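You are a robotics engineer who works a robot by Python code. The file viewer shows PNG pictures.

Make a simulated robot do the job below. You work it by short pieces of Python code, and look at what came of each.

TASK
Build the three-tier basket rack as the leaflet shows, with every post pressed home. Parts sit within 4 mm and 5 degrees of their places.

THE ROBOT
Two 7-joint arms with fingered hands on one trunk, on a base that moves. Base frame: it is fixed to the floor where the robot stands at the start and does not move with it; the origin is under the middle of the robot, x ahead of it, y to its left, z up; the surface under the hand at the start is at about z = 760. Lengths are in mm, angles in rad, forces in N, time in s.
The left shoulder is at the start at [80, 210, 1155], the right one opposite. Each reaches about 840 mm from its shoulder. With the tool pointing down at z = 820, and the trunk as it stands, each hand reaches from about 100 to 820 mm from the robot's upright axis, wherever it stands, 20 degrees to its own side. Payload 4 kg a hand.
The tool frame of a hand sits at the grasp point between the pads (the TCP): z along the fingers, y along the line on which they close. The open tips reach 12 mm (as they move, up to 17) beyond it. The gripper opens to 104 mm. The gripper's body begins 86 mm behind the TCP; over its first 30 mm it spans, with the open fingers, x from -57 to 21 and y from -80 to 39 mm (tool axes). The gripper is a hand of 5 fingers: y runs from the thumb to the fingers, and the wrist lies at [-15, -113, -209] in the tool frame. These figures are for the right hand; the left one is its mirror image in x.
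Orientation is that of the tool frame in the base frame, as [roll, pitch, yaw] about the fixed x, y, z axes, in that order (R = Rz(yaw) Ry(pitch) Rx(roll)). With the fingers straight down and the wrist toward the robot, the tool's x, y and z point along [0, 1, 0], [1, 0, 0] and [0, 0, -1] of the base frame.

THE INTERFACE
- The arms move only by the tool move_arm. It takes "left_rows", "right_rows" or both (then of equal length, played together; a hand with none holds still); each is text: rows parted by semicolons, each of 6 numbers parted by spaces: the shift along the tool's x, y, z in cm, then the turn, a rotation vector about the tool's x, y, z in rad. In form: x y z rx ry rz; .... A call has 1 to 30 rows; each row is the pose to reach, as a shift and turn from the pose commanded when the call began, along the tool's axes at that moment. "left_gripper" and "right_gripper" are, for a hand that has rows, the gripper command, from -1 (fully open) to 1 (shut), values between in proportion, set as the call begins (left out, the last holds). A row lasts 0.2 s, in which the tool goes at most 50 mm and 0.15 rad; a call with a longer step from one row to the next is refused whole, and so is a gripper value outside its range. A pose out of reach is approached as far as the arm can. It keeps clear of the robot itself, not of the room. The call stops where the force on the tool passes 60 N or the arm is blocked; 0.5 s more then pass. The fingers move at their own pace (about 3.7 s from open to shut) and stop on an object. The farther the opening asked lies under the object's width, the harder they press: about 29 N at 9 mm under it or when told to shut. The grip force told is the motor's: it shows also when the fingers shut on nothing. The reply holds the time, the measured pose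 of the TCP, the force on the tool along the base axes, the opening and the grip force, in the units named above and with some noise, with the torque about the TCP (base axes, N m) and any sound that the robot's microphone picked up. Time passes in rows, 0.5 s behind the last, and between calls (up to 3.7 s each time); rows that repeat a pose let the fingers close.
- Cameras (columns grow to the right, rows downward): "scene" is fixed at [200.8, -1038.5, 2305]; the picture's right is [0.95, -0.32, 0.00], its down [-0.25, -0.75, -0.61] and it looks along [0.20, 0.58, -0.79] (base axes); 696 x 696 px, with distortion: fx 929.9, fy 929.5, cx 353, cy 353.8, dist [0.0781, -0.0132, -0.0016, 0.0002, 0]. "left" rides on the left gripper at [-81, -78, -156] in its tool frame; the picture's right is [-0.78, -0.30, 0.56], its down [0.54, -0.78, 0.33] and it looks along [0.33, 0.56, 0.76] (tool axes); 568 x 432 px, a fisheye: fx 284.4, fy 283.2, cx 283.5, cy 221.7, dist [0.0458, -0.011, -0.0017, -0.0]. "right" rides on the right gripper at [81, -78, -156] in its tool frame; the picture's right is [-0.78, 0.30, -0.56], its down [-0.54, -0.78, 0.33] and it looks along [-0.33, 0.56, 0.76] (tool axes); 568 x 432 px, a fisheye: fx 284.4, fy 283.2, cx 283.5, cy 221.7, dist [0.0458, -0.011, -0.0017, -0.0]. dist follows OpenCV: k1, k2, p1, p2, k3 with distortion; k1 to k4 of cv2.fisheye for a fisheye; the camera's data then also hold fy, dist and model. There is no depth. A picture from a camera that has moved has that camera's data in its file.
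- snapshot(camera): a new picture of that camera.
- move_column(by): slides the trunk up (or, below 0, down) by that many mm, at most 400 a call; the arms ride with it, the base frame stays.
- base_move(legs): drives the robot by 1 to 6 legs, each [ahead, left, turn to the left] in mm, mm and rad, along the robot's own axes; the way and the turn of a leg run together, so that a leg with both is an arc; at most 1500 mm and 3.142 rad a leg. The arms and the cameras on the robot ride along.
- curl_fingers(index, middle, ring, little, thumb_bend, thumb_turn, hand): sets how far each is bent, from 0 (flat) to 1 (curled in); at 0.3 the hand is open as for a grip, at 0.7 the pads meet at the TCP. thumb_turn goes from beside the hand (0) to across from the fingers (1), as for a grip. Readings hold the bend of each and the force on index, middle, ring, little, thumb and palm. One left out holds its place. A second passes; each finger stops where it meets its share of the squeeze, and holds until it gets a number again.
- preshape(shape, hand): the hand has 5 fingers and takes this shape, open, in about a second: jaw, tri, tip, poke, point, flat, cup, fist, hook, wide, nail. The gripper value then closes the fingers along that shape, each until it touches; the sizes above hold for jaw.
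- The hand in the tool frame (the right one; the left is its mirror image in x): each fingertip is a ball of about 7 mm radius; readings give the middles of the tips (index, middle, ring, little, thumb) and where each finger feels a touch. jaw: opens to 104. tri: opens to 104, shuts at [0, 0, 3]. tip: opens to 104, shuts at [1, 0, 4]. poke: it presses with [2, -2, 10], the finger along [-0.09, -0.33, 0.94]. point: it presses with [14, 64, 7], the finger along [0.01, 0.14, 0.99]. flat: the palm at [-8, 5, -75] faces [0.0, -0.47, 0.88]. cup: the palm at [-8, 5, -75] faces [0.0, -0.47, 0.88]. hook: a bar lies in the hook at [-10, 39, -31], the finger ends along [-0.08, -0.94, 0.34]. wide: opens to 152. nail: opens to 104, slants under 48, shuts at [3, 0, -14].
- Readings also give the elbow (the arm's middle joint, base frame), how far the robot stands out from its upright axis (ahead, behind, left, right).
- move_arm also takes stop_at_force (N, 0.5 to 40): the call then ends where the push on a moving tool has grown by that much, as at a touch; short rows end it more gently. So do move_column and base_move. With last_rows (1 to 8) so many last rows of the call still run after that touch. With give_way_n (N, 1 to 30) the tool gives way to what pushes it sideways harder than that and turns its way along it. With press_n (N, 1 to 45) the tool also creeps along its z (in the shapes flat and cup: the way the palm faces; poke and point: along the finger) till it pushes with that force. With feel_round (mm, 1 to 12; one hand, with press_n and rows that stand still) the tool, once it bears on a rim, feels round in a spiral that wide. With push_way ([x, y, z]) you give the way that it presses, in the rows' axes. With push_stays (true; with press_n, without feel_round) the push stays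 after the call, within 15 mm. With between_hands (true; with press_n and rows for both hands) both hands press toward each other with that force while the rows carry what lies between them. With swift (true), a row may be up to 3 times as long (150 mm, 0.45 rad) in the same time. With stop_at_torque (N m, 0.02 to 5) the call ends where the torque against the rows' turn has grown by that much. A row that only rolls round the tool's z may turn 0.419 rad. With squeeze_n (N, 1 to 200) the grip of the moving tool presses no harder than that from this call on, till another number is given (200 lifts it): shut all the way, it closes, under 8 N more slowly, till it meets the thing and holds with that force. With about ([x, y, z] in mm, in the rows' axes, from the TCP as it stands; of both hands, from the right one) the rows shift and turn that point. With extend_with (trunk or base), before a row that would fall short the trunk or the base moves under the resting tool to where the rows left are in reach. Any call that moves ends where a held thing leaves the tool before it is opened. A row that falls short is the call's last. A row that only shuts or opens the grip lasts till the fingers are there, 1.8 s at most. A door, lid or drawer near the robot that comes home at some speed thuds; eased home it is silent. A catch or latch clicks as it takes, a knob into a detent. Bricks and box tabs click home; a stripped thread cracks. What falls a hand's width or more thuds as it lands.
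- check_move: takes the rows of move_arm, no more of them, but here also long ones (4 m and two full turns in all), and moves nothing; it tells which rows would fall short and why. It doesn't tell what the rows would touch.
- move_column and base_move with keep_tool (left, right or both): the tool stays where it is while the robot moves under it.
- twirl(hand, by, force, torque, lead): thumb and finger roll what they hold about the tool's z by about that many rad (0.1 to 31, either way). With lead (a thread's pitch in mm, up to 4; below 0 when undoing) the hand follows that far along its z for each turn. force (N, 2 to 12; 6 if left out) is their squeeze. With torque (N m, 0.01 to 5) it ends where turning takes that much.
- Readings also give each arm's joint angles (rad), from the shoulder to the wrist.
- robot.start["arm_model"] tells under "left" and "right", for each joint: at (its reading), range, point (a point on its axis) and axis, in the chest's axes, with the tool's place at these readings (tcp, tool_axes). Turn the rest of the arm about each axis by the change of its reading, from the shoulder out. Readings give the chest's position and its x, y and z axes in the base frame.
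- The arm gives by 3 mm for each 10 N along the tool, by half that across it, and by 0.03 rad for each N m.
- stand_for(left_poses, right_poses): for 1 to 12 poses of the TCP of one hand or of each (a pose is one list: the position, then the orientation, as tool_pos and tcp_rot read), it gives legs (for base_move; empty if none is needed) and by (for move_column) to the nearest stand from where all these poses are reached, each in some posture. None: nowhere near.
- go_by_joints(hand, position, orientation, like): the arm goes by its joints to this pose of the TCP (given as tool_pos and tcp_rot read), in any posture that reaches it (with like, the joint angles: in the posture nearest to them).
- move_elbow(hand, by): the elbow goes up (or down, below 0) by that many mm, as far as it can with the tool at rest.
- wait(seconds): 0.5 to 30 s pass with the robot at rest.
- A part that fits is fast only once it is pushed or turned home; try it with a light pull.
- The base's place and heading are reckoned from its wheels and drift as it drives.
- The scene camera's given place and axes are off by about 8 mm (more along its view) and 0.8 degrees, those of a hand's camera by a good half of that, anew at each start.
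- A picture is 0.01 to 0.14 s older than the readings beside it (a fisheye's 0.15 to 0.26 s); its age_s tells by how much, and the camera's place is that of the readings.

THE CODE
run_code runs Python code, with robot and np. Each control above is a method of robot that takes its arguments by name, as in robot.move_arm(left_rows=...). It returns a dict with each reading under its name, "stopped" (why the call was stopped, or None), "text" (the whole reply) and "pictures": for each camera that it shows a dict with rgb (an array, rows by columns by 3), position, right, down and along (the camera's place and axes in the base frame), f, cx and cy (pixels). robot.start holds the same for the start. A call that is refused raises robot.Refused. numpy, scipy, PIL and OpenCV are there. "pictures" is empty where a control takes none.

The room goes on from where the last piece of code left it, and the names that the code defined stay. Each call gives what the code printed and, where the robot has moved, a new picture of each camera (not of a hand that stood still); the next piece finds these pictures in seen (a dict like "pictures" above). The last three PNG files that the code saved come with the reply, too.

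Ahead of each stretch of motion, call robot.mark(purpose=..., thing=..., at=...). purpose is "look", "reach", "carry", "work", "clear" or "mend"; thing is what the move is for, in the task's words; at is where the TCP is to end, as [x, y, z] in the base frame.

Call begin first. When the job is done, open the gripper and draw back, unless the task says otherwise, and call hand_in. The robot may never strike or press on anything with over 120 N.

Request:
begin()

```text
The code runs in /workdir/runs/start0.
time: 0.0
left_tool_pos: [296.4, 357.7, 1036.1]
left_tcp_rot: [-3.141, 0.002, 1.57]
left_force: [-0.3, 0.3, -0.8]
left_moment: [0.02, -0.03, 0.02]
left_width: 103.9
left_gripper_force: 0.1
left_shape: jaw
left_bend: [0.3, 0.3, 0.3, 0.3, 0.3, 0.97]
left_finger forces: [0.0, 0.1, 0.0, 0.0, 0.0, 0.0]
left_fingertips: [[-6.2, 57.5, 3.7], [11.0, 58.7, 3.9], [27.4, 60.2, 0.0], [42.8, 57.1, -19.1], [-0.1, -59.3, 1.9]]
left_joint angles: [-1.335, -1.159, 2.363, 2.293, 1.525, -1.81, 0.271]
left_elbow: [3.8, 470.6, 1021.6]
right_tool_pos: [600.5, 9.9, 1020.4]
right_tcp_rot: [-3.139, 0.002, 1.571]
right_force: [0.9, -1.3, 0.0]
right_moment: [0.05, -0.02, -0.02]
right_width: 103.7
right_gripper_force: 0.0
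right_shape: jaw
right_bend: [0.3, 0.3, 0.3, 0.3, 0.3, 0.97]
right_finger forces: [0.1, 0.0, 0.0, 0.1, 0.0, 0.0]
right_fingertips: [[6.8, 58.0, 3.4], [-11.5, 59.2, 4.4], [-27.7, 58.5, 0.0], [-42.9, 56.3, -18.6], [0.2, -58.3, 2.5]]
right_joint angles: [-0.131, 1.196, -0.583, 1.267, 0.229, -1.777, 0.653]
right_elbow: [351.9, -183.3, 1033.5]
trunk travel left (down, up): [-530.0, 310.0]
robot x, y, heading: [-2.2, 3.3, -0.001]
stands out: [677.0, 270.0, 533.0, 281.0]
chest position: [2.0, 1.3, 1154.9]
chest axes: [[1.0, 0.0, -0.0021], [0.0, 1.0, -0.0013], [0.0021, 0.0013, 1.0]]
at 0 s; pictures: scene, right, left
```

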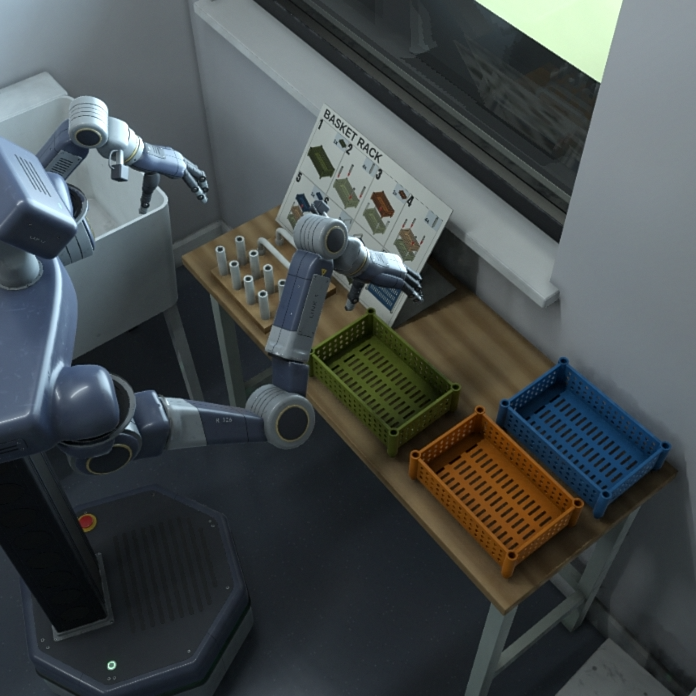

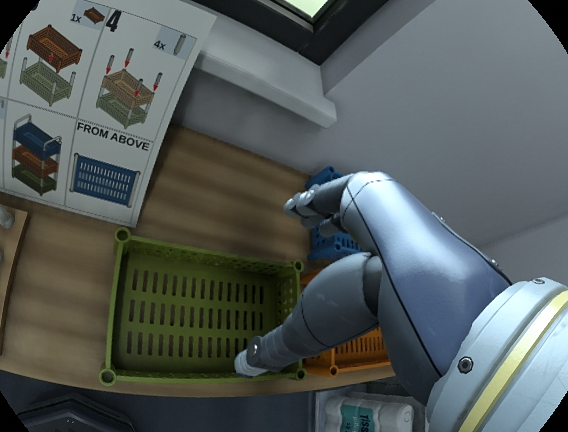

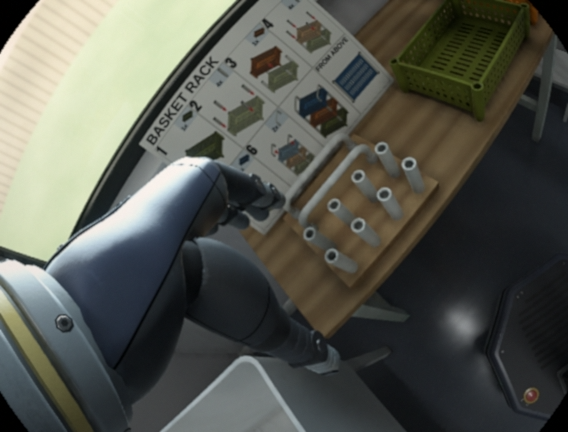

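```python
from PIL import Image
import cv2, os
print(os.getcwd(), os.listdir('.'))
print(robot.start.keys())
P=robot.start['pictures']
for k,p in P.items():
    print(k,{a:(b if a!='rgb' else b.shape) for a,b in p.items()})
def crop(img,x0,y0,x1,y1,s,name):
    im=Image.fromarray(img).crop((x0,y0,x1,y1)).resize((int((x1-x0)*s),int((y1-y0)*s)),Image.LANCZOS); im.save(name)
crop(P['scene']['rgb'],170,90,470,350,4,'a.png')
crop(P['right']['rgb'],0,0,240,240,5,'b.png')
crop(P['left']['rgb'],130,0,450,300,4,'c.png')
print(robot.start['arm_model'])
```

```text
/workdir/runs/start0 ['now.json', '.link', '.new', '.mark', '.shown', 'printed.txt', 'pics']
dict_keys(['stopped', 'text', 'time', 'left_tool_pos', 'left_tcp_rot', 'left_force', 'left_moment', 'left_width', 'left_gripper_force', 'left_shape', 'left_bend', 'left_finger forces', 'left_fingertips', 'left_joint angles', 'left_elbow', 'right_tool_pos', 'right_tcp_rot', 'right_force', 'right_moment', 'right_width', 'right_gripper_force', 'right_shape', 'right_bend', 'right_finger forces', 'right_fingertips', 'right_joint angles', 'right_elbow', 'trunk travel left (down, up)', 'robot x, y, heading', 'stands out', 'chest position', 'chest axes', 'pictures', 'arm_model'])
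scene {'position': array([  200.8, -1038.5,  2305. ]), 'right': array([ 0.9472, -0.3206,  0.    ]), 'down': array([-0.2544, -0.7516, -0.6086]), 'along': array([ 0.1951,  0.5764, -0.7935]), 'f': 929.9, 'cx': 353.0, 'cy': 353.8, 'fy': 929.5, 'dist': array([ 0.0781, -0.0132, -0.0016,  0.0002,  0.    ]), 'model': 'radial', 'age_s': 0.111, 'rgb': (696, 696, 3)}
right {'position': array([ 522.2,   93.9, 1176.5]), 'right': array([ 0.2983, -0.7743,  0.558 ]), 'down': array([-0.7766, -0.5369, -0.3296]), 'along': array([ 0.5548, -0.335 , -0.7616]), 'f': 284.4, 'cx': 283.5, 'cy': 221.7, 'fy': 283.2, 'dist': array([ 0.0458, -0.011 , -0.0017, -0.    ]), 'model': 'fisheye', 'age_s': 0.191, 'rgb': (432, 568, 3)}
left {'position': array([ 219.3,  277.9, 1191.8]), 'right': array([-0.2972, -0.7759, -0.5566]), 'down': array([-0.777 ,  0.5352, -0.3312]), 'along': array([ 0.5549,  0.3341, -0.7619]), 'f': 284.4, 'cx': 283.5, 'cy': 221.7, 'fy': 283.2, 'dist': array([ 0.0458, -0.011 , -0.0017, -0.    ]), 'model': 'fisheye', 'age_s': 0.229, 'rgb': (432, 568, 3)}
{'left': {'at': [-1.3357, -1.15977, 2.36283, 2.29336, 1.52524, -1.8106, 0.27], 'range': [[-1.8675, 1.8675], [-1.15192, 2.16421], [-2.56563, 2.56563], [0.03491, 2.56563], [-2.86234, 2.86234], [-2.00713, 2.00713], [-3.00197, 3.00197]], 'point': [[77.4, 208.4, 70.5], [77.6, 208.5, 0.5], [58.4, 288.8, -35.4], [1.4, 467.3, -132.2], [54.3, 423.1, -62.4], [177.2, 370.0, 91.5], [219.5, 370.1, 35.7]], 'axis': [[-0.0021, -0.0013, 1.0], [-0.9725, -0.233, -0.0024], [0.2127, -0.892, 0.3988], [0.759, -0.1063, -0.6424], [-0.6023, 0.2604, -0.7546], [-0.2126, -0.9635, -0.1628], [-0.6044, -0.0012, 0.7967]], 'slides': [False, False, False, False, False, False, False], 'tcp': [291.3, 355.3, -117.4], 'tool_axes': [[0.0001, 1.0, 0.0016], [1.0, -0.0001, 0.0033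], [0.0033, 0.0016, -1.0]]}, 'right': {'at': [-0.13125, 1.19555, -0.58277, 1.26659, 0.22934, -1.77622, 0.6531], 'range': [[-1.8675, 1.8675], [-1.15192, 2.16421], [-2.56563, 2.56563], [0.03491, 2.56563], [-2.86234, 2.86234], [-2.00713, 2.00713], [-3.00197, 3.00197]], 'point': [[77.4, -211.6, 70.0], [77.6, -211.5, 0.0], [160.6, -200.5, -32.8], [349.9, -186.5, -124.9], [381.3, -128.3, -52.5], [482.4, -7.0, 76.7], [524.7, -6.9, 20.9]], 'axis': [[0.0021, 0.0013, -1.0], [0.1309, -0.9914, -0.001], [0.9232, 0.1223, -0.3645], [0.3082, -0.802, 0.5116], [0.4957, 0.5944, 0.6332], [0.4847, -0.7943, 0.3662], [0.6043, 0.0014, -0.7967]], 'slides': [False, False, False, False, False, False, False], 'tcp': [596.5, 8.3, -132.2], 'tool_axes': [[-0.0007, 1.0, 0.0013], [1.0, 0.0007, 0.0032], [0.0032, 0.0013, -1.0]]}}
at 0 s; pictures: a.png, b.png, c.png
```

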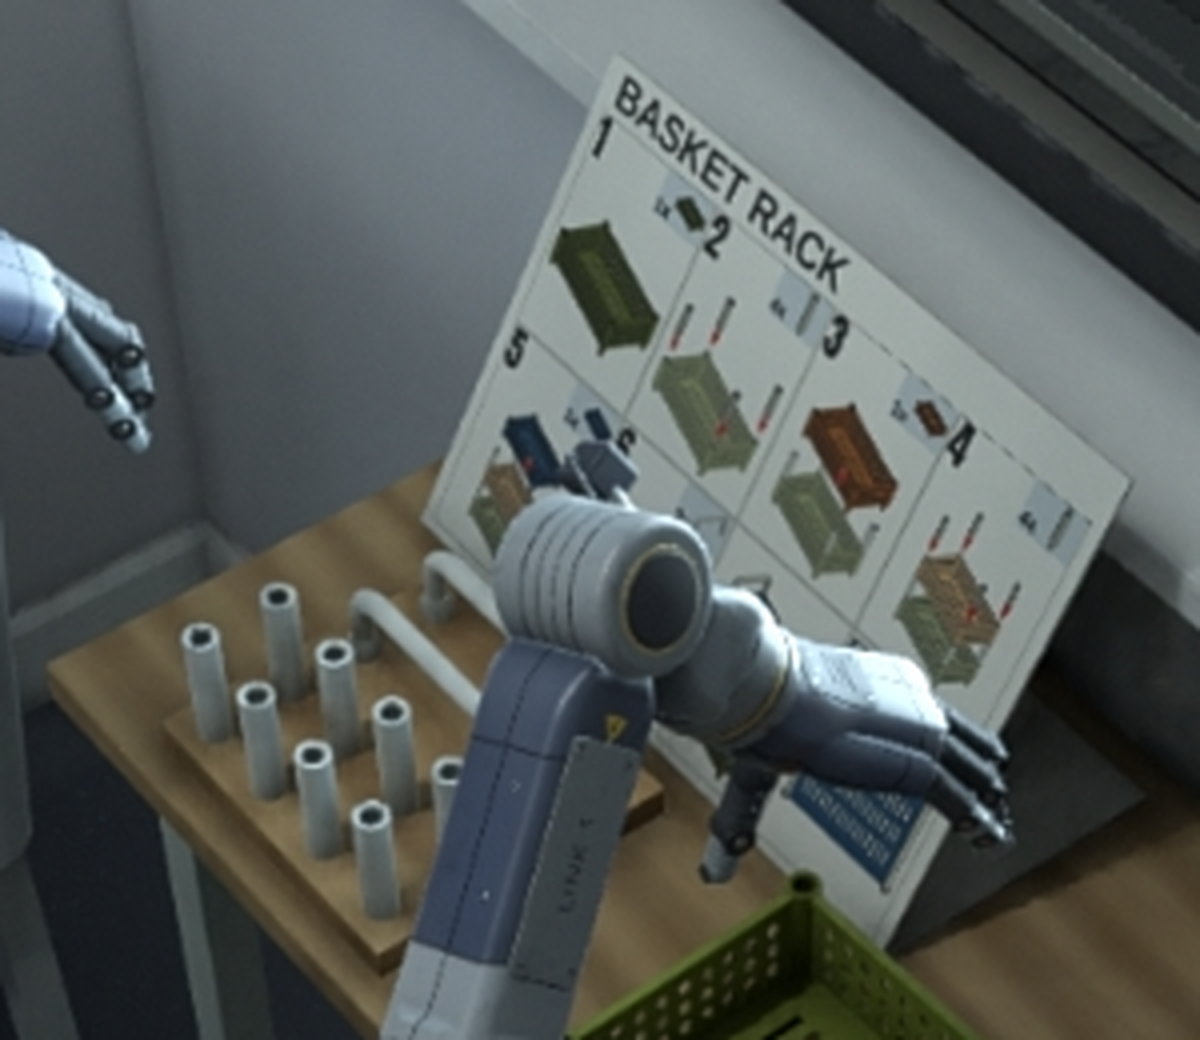

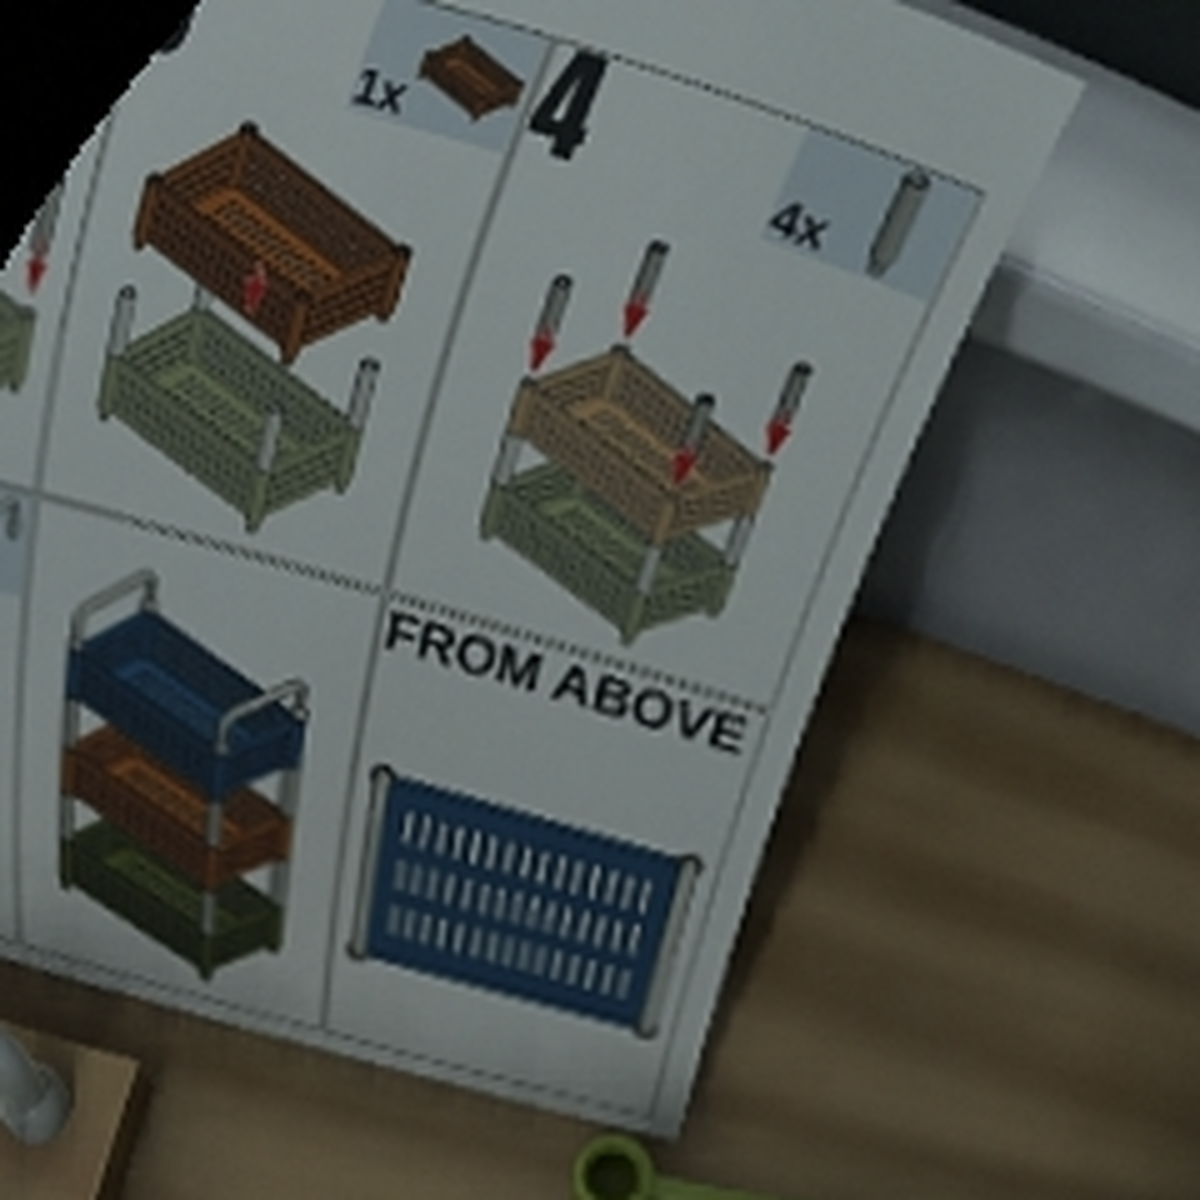

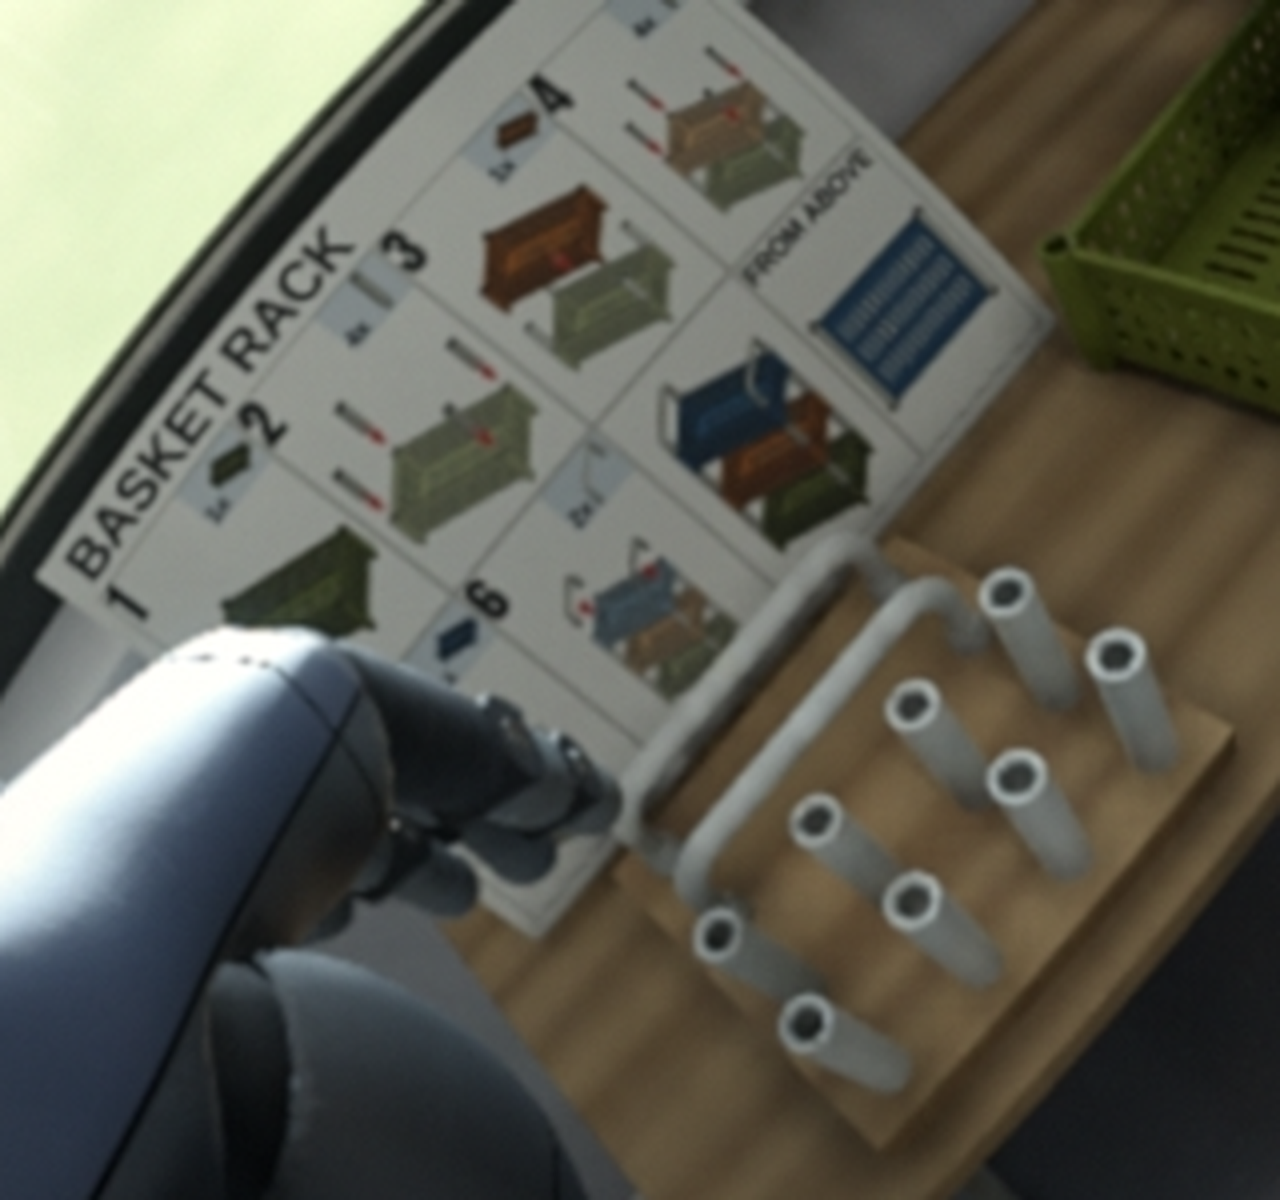

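```python
from scipy.spatial.transform import Rotation as Rot
from scipy.optimize import least_squares
from PIL import ImageDraw
def camR(p):
    M=np.array([p['right'],p['down'],p['along']]); u,s,vt=np.linalg.svd(M); return u@vt
def K(p): return np.array([[p['f'],0,p['cx']],[0,p['fy'],p['cy']],[0,0,1.]])
def proj(p,X):
    X=np.atleast_2d(np.array(X,float)); c=(X-p['position'])@camR(p).T
    d=p['dist']
    if p['model']=='fisheye':
        r=np.hypot(c[:,0],c[:,1])+1e-12; th=np.arctan2(r,c[:,2]); td=th*(1+d[0]*th**2+d[1]*th**4+d[2]*th**6+d[3]*th**8)
        return np.c_[p['f']*td*c[:,0]/r+p['cx'],p['fy']*td*c[:,1]/r+p['cy']]
    return cv2.projectPoints(c.reshape(-1,1,3),np.zeros(3),np.zeros(3),K(p),np.array(d))[0].reshape(-1,2)
def ray(p,uv):
    uv=np.array(uv,float).reshape(-1,1,2)
    if p['model']=='fisheye': n=cv2.fisheye.undistortPoints(uv,K(p),np.array(p['dist']))
    else: n=cv2.undistortPoints(uv,K(p),np.array(p['dist']))
    n=n.reshape(-1,2); d=np.c_[n,np.ones(len(n))]@camR(p); return d/np.linalg.norm(d,axis=1)[:,None]
def onz(p,uv,z):
    d=ray(p,uv); t=(z-p['position'][2])/d[:,2]; return p['position']+d*t[:,None]
def tri(obs):
    A=np.zeros((3,3));b=np.zeros(3);L=[]
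    for p,uv in obs:
        d=ray(p,uv)[0];M=np.eye(3)-np.outer(d,d);A+=M;b+=M@p['position'];L.append((M,p['position']))
    X=np.linalg.solve(A,b); return X,[round(float(np.linalg.norm(M@(X-o))),1) for M,o in L]
def snap(cam,n=6):
    L=[robot.snapshot(camera=cam)['pictures'][cam] for i in range(n)]
    p=dict(L[-1]); p['rgb']=np.mean([l['rgb'].astype(float) for l in L],0).round().astype(np.uint8)
    for k in ['position','right','down','along']: p[k]=np.mean([l[k] for l in L],0)
    return p
def view(p,x0,y0,x1,y1,s,name,pts=None,gain=1.0,grid=10,lines=None,gamma=1.0):
    a=p['rgb'] if isinstance(p,dict) else p
    a=np.clip(255*(a/255.)**gamma*gain,0,255).astype(np.uint8)
    im=Image.fromarray(a).crop((x0,y0,x1,y1)).resize((int((x1-x0)*s),int((y1-y0)*s)),Image.BICUBIC)
    d=ImageDraw.Draw(im)
    f=lambda u,v:((u-x0+.5)*s,(v-y0+.5)*s)
    if grid:
        for u in range(-(-x0//grid)*grid,x1,grid):
            X=f(u,0)[0]; d.line([X,0,X,6],fill=(255,255,0)); d.text((X+2,6),str(u),fill=(255,255,0))
        for v in range(-(-y0//grid)*grid,y1,grid):
            Y=f(0,v)[1]; d.line([0,Y,6,Y],fill=(255,255,0)); d.text((8,Y-5),str(v),fill=(255,255,0))
    if pts is not None:
        for u,v in pts:
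            X,Y=f(u,v); d.line([X-4,Y,X+4,Y],fill=(255,0,0)); d.line([X,Y-4,X,Y+4],fill=(255,0,0))
    if lines is not None:
        for l in lines: d.line([f(u,v) for u,v in l],fill=(255,0,255))
    if name: im.save(name)
    return im
r=robot.snapshot(camera='scene'); print(r['text'][:300], r.keys())
S0=snap('scene');R0=snap('right');L0=snap('left')
print(robot.snapshot(camera='scene').get('time'))
view(S0,295,295,475,470,6,'a.png',gain=1.3)
view(S0,395,345,685,590,4,'b.png',gain=1.3)
view(R0,80,210,330,400,5,'c.png',gain=1.5)
```

```text
taken dict_keys(['stopped', 'text', 'taken', 'pictures'])
None
at 0 s; pictures: a.png, b.png, c.png
```

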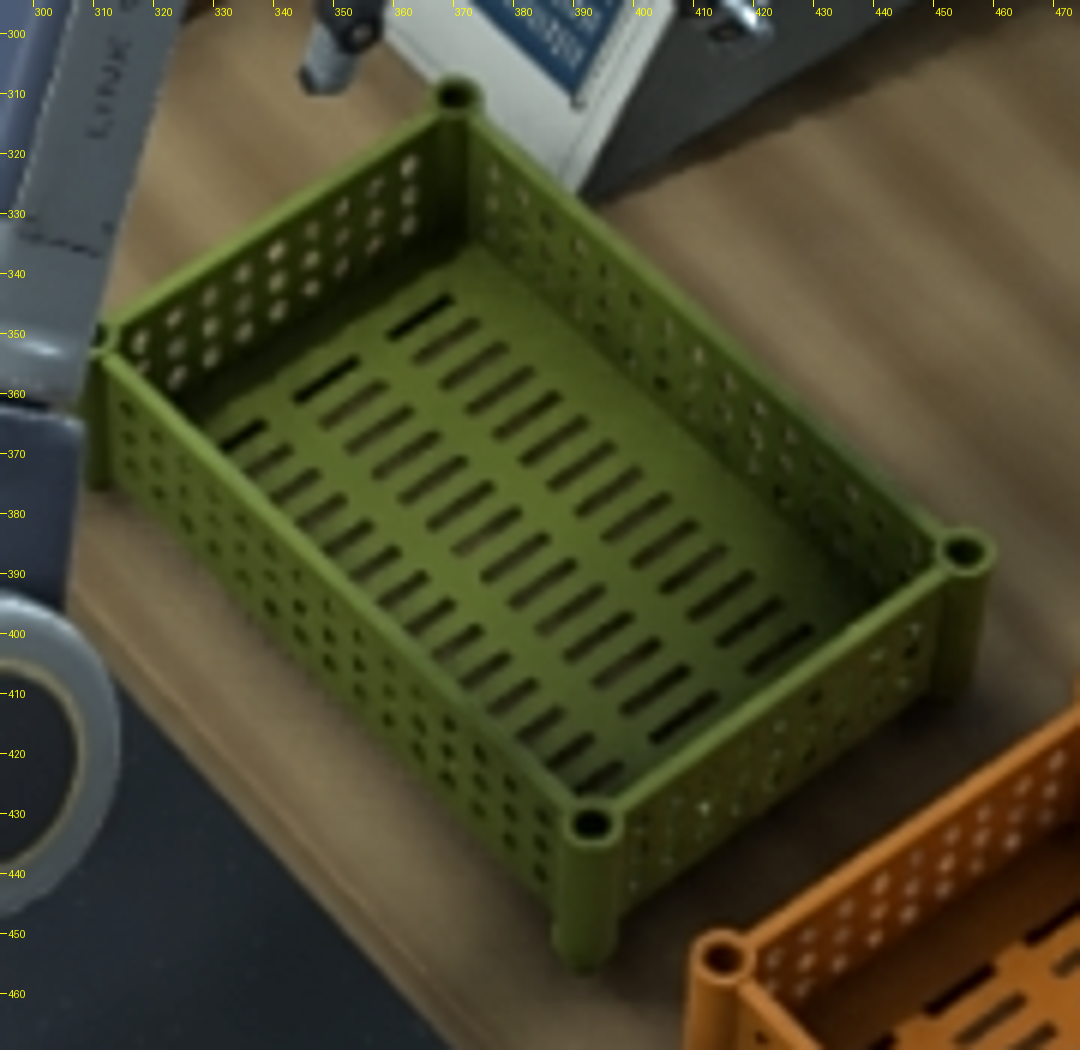

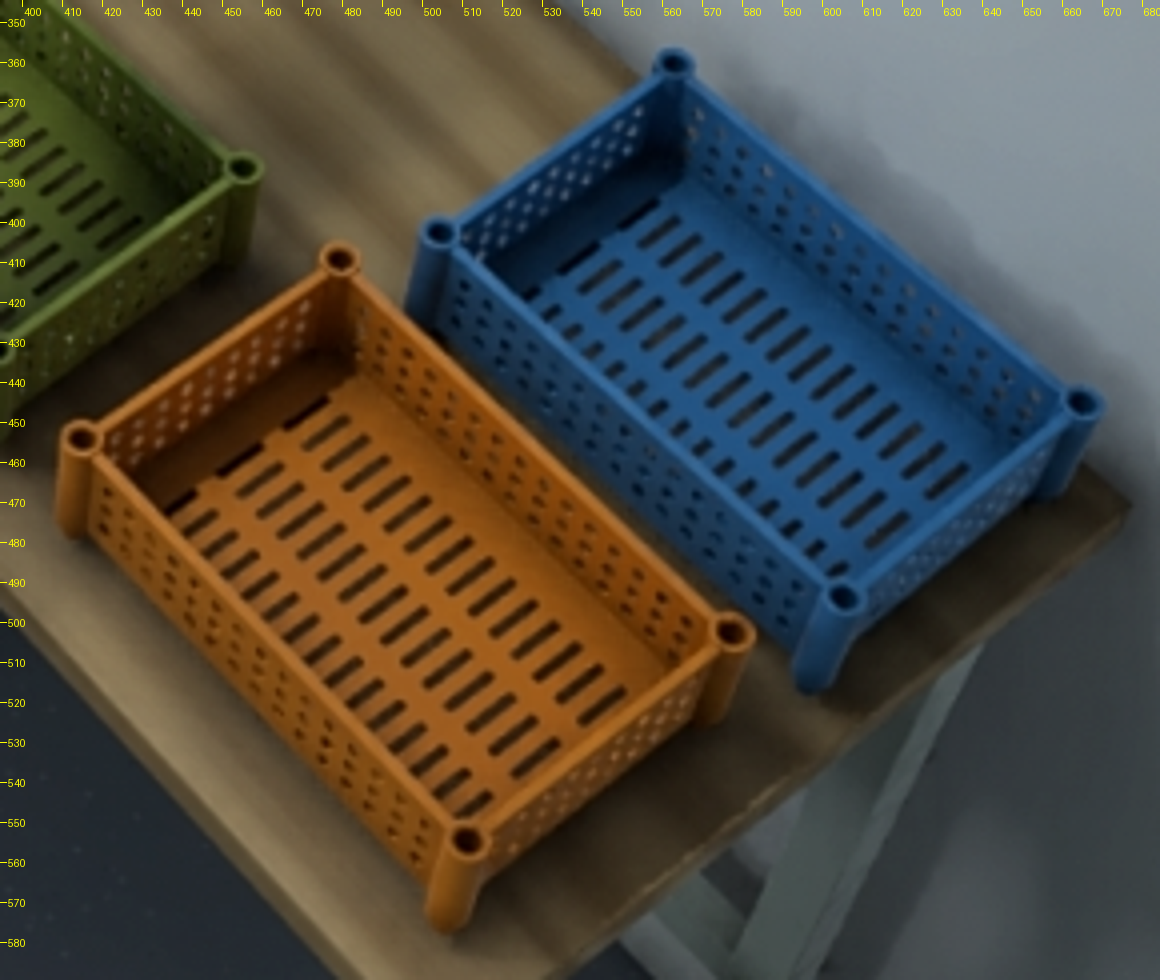

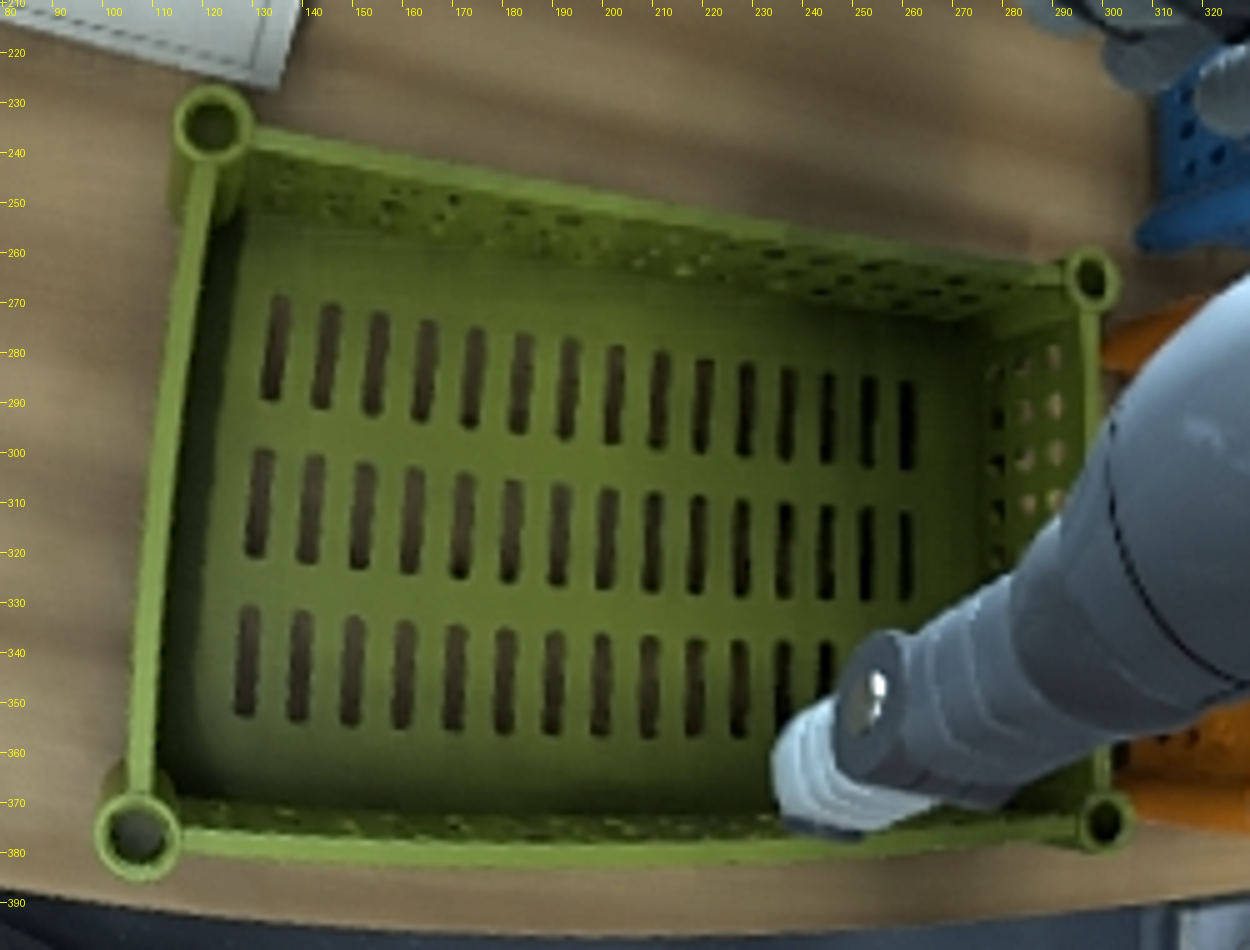

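```python
def uv(x0,y0,s,X,Y): return (x0+X/s-.5,y0+Y/s-.5)
gS=dict(FL=uv(295,295,6,454,96),FR=uv(295,295,6,963,551),NR=uv(295,295,6,591,824),NL=uv(295,295,6,90,334))
gR=dict(FL=uv(80,210,5,213,125),FR=uv(80,210,5,1091,279),NR=uv(80,210,5,1105,822),NL=uv(80,210,5,137,836))
G={}
for k in gS:
    G[k],e=tri([(S0,gS[k]),(R0,gR[k])]); print(k,G[k].round(1),e)
for a,b in [('FL','FR'),('NL','NR'),('FL','NL'),('FR','NR')]: print(a,b,np.linalg.norm(G[a]-G[b]))
pS=[uv(170,90,4,*q) for q in [(201,636),(257,694),(314,754),(372,816),(279,596),(335,653),(392,711),(450,772)]]
pL=[uv(130,0,4,*q) for q in [(808,1023),(913,901),(1016,777),(1116,656),(718,936),(817,821),(913,706),(1006,594)]]
for a,b in zip(pS,pL):
    X,e=tri([(S0,a),(L0,b)]); print(X.round(1),e)
view(L0,380,0,560,130,6,'a.png',gain=1.6)
view(L0,275,115,445,295,6,'b.png',gain=1.5)
view(S0,200,220,300,335,10,'c.png',gain=1.3)
```

```text
FL [630.2 132.9 823.5] [4.9, 4.9]
FR [ 722.9 -107.8  830.8] [2.4, 2.4]
NR [ 570.2 -168.5  834. ] [4.1, 4.1]
NL [476.8  67.9 836.4] [6.5, 6.5]
FL FR 257.96399676728055
NL NR 254.19767515583445
FL NL 167.14214010323286
FR NR 164.4427777573438
[377.3 379.9 850. ] [1.4, 1.4]
[395.1 328.3 850.9] [1.4, 1.4]
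[412.7 276.7 851.7] [1.3, 1.3]
[429.8 224.7 852.4] [1.4, 1.4]
[425.5 397.2 849.1] [0.5, 0.5]
[442.6 344.5 850.8] [0.8, 0.8]
[459.9 293.  852. ] [0.9, 0.9]
[477.1 241.5 852.5] [0.7, 0.7]
at 0 s; pictures: a.png, b.png, c.png
```

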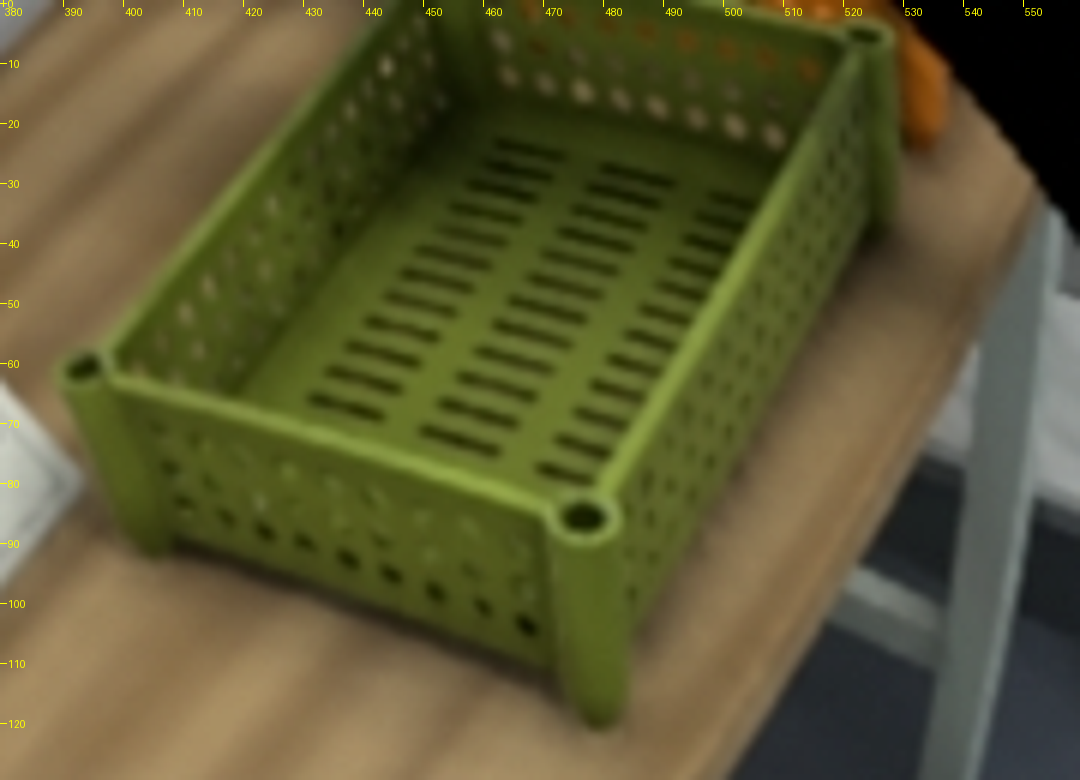

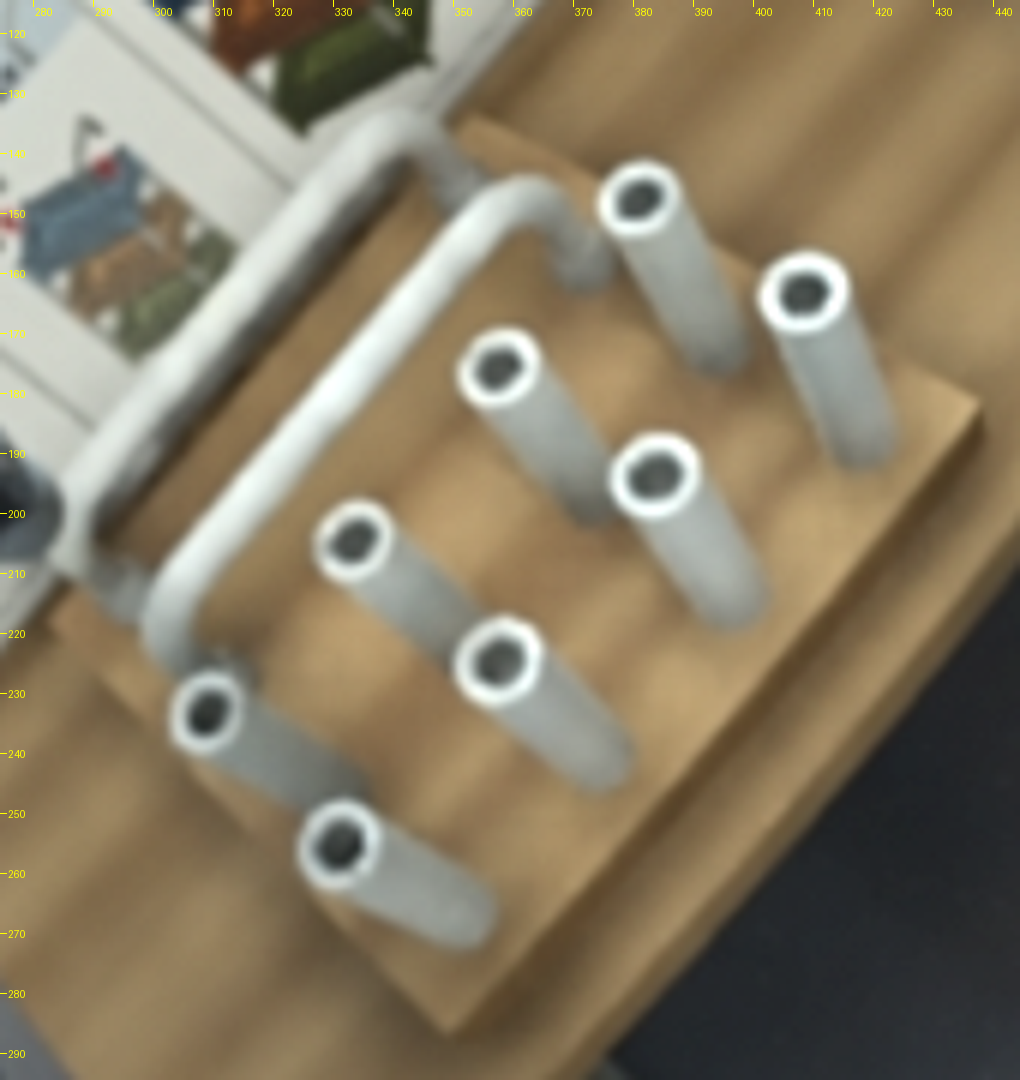

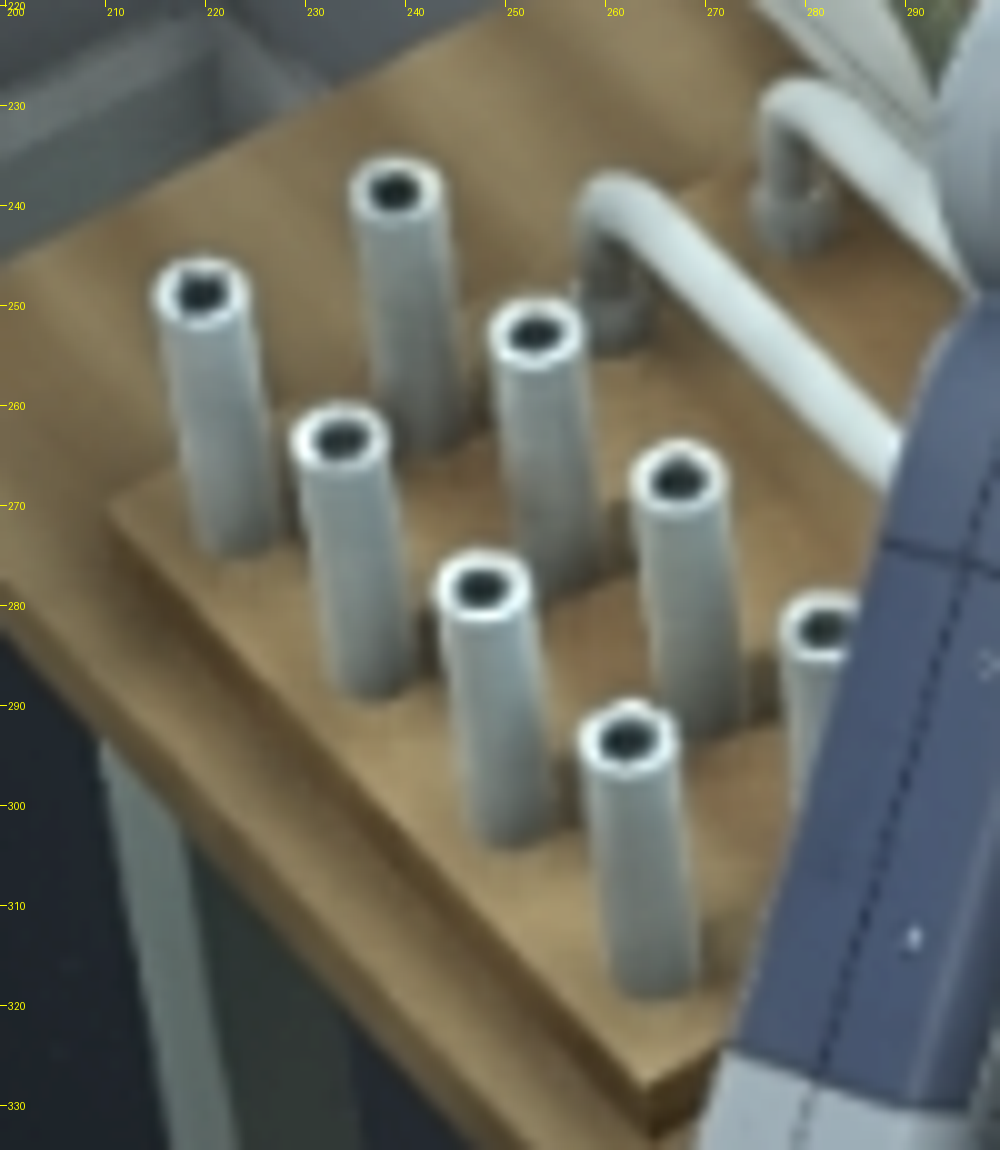

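```python
def Rm(rpy): return Rot.from_euler('xyz',rpy).as_matrix()
def corr(p,c):
    # c: shift (cam axes, mm) and rotvec (cam axes)
    q=dict(p); R=camR(p); q['position']=p['position']+R.T@c[:3]
    R2=(R.T@Rot.from_rotvec(c[3:6]).as_matrix()).T
    q['right'],q['down'],q['along']=R2; return q
gL=dict(FL=uv(380,0,6,84,367),NL=uv(380,0,6,583,517),NR=uv(380,0,6,865,35))
pS=[uv(200,220,10,*q) for q in [(202,294),(342,439),(484,589),(629,740),(396,191),(536,334),(679,480),(826,629)]]
pL=[uv(275,115,6,*q) for q in [(340,845),(498,662),(655,476),(804,293),(207,713),(354,541),(499,368),(639,201)]]
oS=dict(FL=uv(395,345,4,340,260),FR=uv(395,345,4,732,632),NR=uv(395,345,4,468,840),NL=uv(395,345,4,82,439))
bS=dict(FL=uv(395,345,4,674,64),FR=uv(395,345,4,1082,403),NR=uv(395,345,4,844,598),NL=uv(395,345,4,440,233))
CS=dict(FL=(1,1),FR=(1,-1),NR=(-1,-1),NL=(-1,1))
def corner(b,k,z,W,Ln):
    c,s=np.cos(b[2]),np.sin(b[2]); a,d=CS[k][0]*W/2,CS[k][1]*Ln/2
    return np.array([b[0]+c*a-s*d,b[1]+s*a+c*d,z])
def postp(t,i,z,du,dv):
    c,s=np.cos(t[2]),np.sin(t[2]); a=(i//4)*du; d=(1.5-i%4)*dv
    return np.array([t[0]+c*a-s*d,t[1]+s*a+c*d,z])
def res0(x):
    cs,cl,cr=x[0:6],x[6:12],x[12:18]; g,o,b,t=x[18:21],x[21:24],x[24:27],x[27:30]; zb,W,Ln,zp,du,dv=x[30:36]
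    s,l,r=corr(S0,cs),corr(L0,cl),corr(R0,cr); e=[]
    for cam,ob,bb in [(s,gS,g),(r,gR,g),(l,gL,g),(s,oS,o),(s,bS,b)]:
        for k in ob: e+=list((proj(cam,corner(bb,k,zb,W,Ln))[0]-ob[k])/(1. if (ob is gS and k=='NL') else .25))
    for i in range(8):
        X=postp(t,i,zp,du,dv); e+=list((proj(s,X)[0]-pS[i])/.25)+list((proj(l,X)[0]-pL[i])/.25)
    e+=list(cs[:3]/7)+list(cs[3:]/.009)+list(cl[:3]/3.5)+list(cl[3:]/.006)+list(cr[:3]/3.5)+list(cr[3:]/.006)
    return np.array(e)
x0=np.r_[np.zeros(18),600,-19,.36,700,-330,.33,890,-270,.33,403,302,.33,830,163,255,850,50,54]
sol=least_squares(res0,x0,x_scale='jac'); x=sol.x; np.set_printoptions(suppress=True,precision=3,linewidth=150)
sd=np.sqrt(np.diag(np.linalg.inv(sol.jac.T@sol.jac)))
print(sol.cost); print(x[:18].reshape(3,6)); print(x[18:30].reshape(4,3)); print(x[30:]); print(sd[18:])
print(sol.fun.round(1))
X0=x.copy(); Sc=corr(S0,x[:6]); Lc=corr(L0,x[6:12]); Rc=corr(R0,x[12:18])
print('table',onz(Sc,[(182,256),(503,611),(677,471)],760))
print('leaflet bottom',onz(Sc,[(275.5,220),(390,327)],760))
print('leaflet top R',tri([(Sc,(452,209)),(Rc,(216.5,16))]),'top L',tri([(Sc,(323.5,103)),(Lc,(138.5,144))]))
print('legs',onz(Sc,[(237,410),(565,628),(196,397)],0))
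print('tray corners',tri([(Sc,uv(200,220,10,107,509)),(Lc,uv(275,115,6,448,1035))]),tri([(Sc,uv(200,220,10,645,1087)),(Lc,uv(275,115,6,983,403))]))
```

```text
7.673067440946922
[[-3.772 -5.17   1.428 -0.    -0.003 -0.003]
 [-0.378  3.582  2.647 -0.008 -0.003 -0.004]
 [ 5.437  0.317  0.577 -0.002  0.002  0.005]]
[[ 594.056  -20.265    0.379]
 [ 705.108 -315.85     0.345]
 [ 908.029 -261.135    0.36 ]
 [ 395.864  306.832    0.34 ]]
[844.365 160.154 250.394 854.985  49.904  53.532]
[2.804 2.624 0.004 3.313 3.141 0.004 3.854 3.429 0.004 2.683 2.767 0.004 3.212 0.762 1.105 3.26  0.346 0.301]
[ 0.1  0.1  0.3  0.4 -0.2 -0.8 -0.3  0.1  0.1 -0.5  0.1  0.7 -0.1 -0.6 -0.1  0.3  0.1  0.1  0.3  0.3 -0.4 -0.1 -0.1 -0.5  0.   0.1 -0.   0.1  0.1
  0.2  0.1 -0.2  0.1  0.2 -0.1 -0.4 -0.1  0.4  0.1  0.  -0.4 -0.1 -0.4  0.1  0.6 -0.2 -0.3 -0.5  0.1 -0.1 -0.1  0.1 -0.7  0.5  0.2  0.3  0.1  0.2
  0.1  0.  -0.1  0.3  0.2 -0.   0.2  0.3  0.   0.2  0.1 -1.  -0.5 -0.7  0.2 -0.1 -0.3 -0.4 -0.1  1.   0.8 -1.4 -0.5 -0.7  1.6  0.1  0.2 -0.4  0.4
  0.8]
table [[ 293.918  480.176  760.   ]
 [ 641.715 -518.66   760.   ]
 [1066.816 -368.13   760.   ]]
leaflet bottom [[526.334 525.182 760.   ]
 [671.758 135.441 760.   ]]
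leaflet top R (array([ 806.692,  176.081, 1025.727]), [0.7, 0.7]) top L (array([ 666.   ,  571.604, 1024.814]), [0.6, 0.6])
legs [[ 362.6    553.407    0.   ]
 [ 989.43  -355.106    0.   ]
 [ 257.334  638.407    0.   ]]
tray corners (array([342.241, 399.931, 777.998]), [0.4, 0.4]) (array([411.475, 200.028, 781.478]), [0.5, 0.5])
at 0 s; pictures: none, as the robot has not moved
```

```python
AM=robot.start['arm_model']
def fk(h,q,full=False):
    m=AM[h]; R=np.eye(3); t=np.zeros(3); pts=[]
    for i in range(7):
        a=np.array(m['axis'][i]); a=a/np.linalg.norm(a); p=np.array(m['point'][i])
        pts.append(R@p+t)
        Ri=Rot.from_rotvec(a*(q[i]-m['at'][i])).as_matrix()
        t=R@(p-Ri@p)+t; R=R@Ri
    out=(R@np.array(m['tcp'])+t, R@np.array(m['tool_axes']).T)
    return out+(np.array(pts),) if full else out
QN={'right':np.array([0.2,0.9,-0.6,1.5,0.2,-1.5,0.5])}
for h in ['left','right']:
    print(h,fk(h,np.zeros(7),True)[2].round(0), fk(h,[0.3,1.2,-.58,1.27,.23,-1.78,.65],True))
TH=0.335
U=np.array([np.cos(TH),np.sin(TH),0]);V=np.array([-np.sin(TH),np.cos(TH),0]);Z=np.array([0,0,1.])
def tw(u,v,z): return u*U+v*V+z*Z
def wt(X): X=np.array(X); return np.array([X@U,X@V,X@Z]).T
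print('sill end',tri([(Sc,(543,300)),(Rc,(329,119))]),wt(tri([(Sc,(543,300)),(Rc,(329,119))])[0]))
print('sink',tri([(Sc,(160,192)),(Lc,(247,358))]))
print('leg',wt(onz(Sc,[(237,410),(565,628)],0)))
view(S0,400,480,696,696,4,'a.png',gain=1.6,grid=20)
view(S0,0,330,350,696,3,'b.png',gain=1.8,grid=20)
view(R0,0,0,568,432,2,'c.png',gain=1.5,grid=20)
```

```text
left [[  77.  208.   70.]
 [  78.  209.    0.]
 [  78.  209.  -90.]
 [  58.  209. -300.]
 [  78.  209. -396.]
 [  79.  209. -600.]
 [  79.  209. -670.]] (array([ 640.49 ,  226.047, -128.609]), array([[-0.415,  0.91 ,  0.007],
       [ 0.91 ,  0.415,  0.003],
       [-0.   ,  0.007, -1.   ]]), array([[  77.4  ,  208.4  ,   70.5  ],
       [  77.535,  208.543,    0.5  ],
       [ 157.777,  233.343,  -31.931],
       [ 335.87 ,  300.027, -123.132],
       [ 388.145,  260.119,  -50.339],
       [ 529.694,  192.061,   79.819],
       [ 568.372,  209.72 ,   24.185]]))
right [[  77. -212.   70.]
 [  78. -212.   -0.]
 [  78. -211.  -90.]
 [  58. -211. -300.]
 [  78. -211. -396.]
 [  79. -211. -600.]
 [  79. -211. -670.]] (array([ 640.463, -228.688, -129.174]), array([[ 0.415,  0.91 ,  0.007],
       [ 0.91 , -0.415,  0.   ],
       [ 0.003,  0.006, -1.   ]]), array([[  77.4  , -211.6  ,   70.   ],
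       [  77.599, -211.523,   -0.   ],
       [ 157.725, -236.235,  -32.48 ],
       [ 335.906, -302.628, -123.893],
       [ 388.179, -262.986,  -51.016],
       [ 529.693, -195.202,   79.394],
       [ 568.373, -212.69 ,   23.708]]))
sill end (array([921.085, -28.842, 938.545]), [1.2, 1.2]) [ 860.399 -330.063  938.545]
sink (array([274.561, 491.84 , 944.008]), [4.7, 4.7])
leg [[ 524.386  403.431    0.   ]
 [ 817.679 -660.66     0.   ]]
at 0 s; pictures: a.png, b.png, c.png
```

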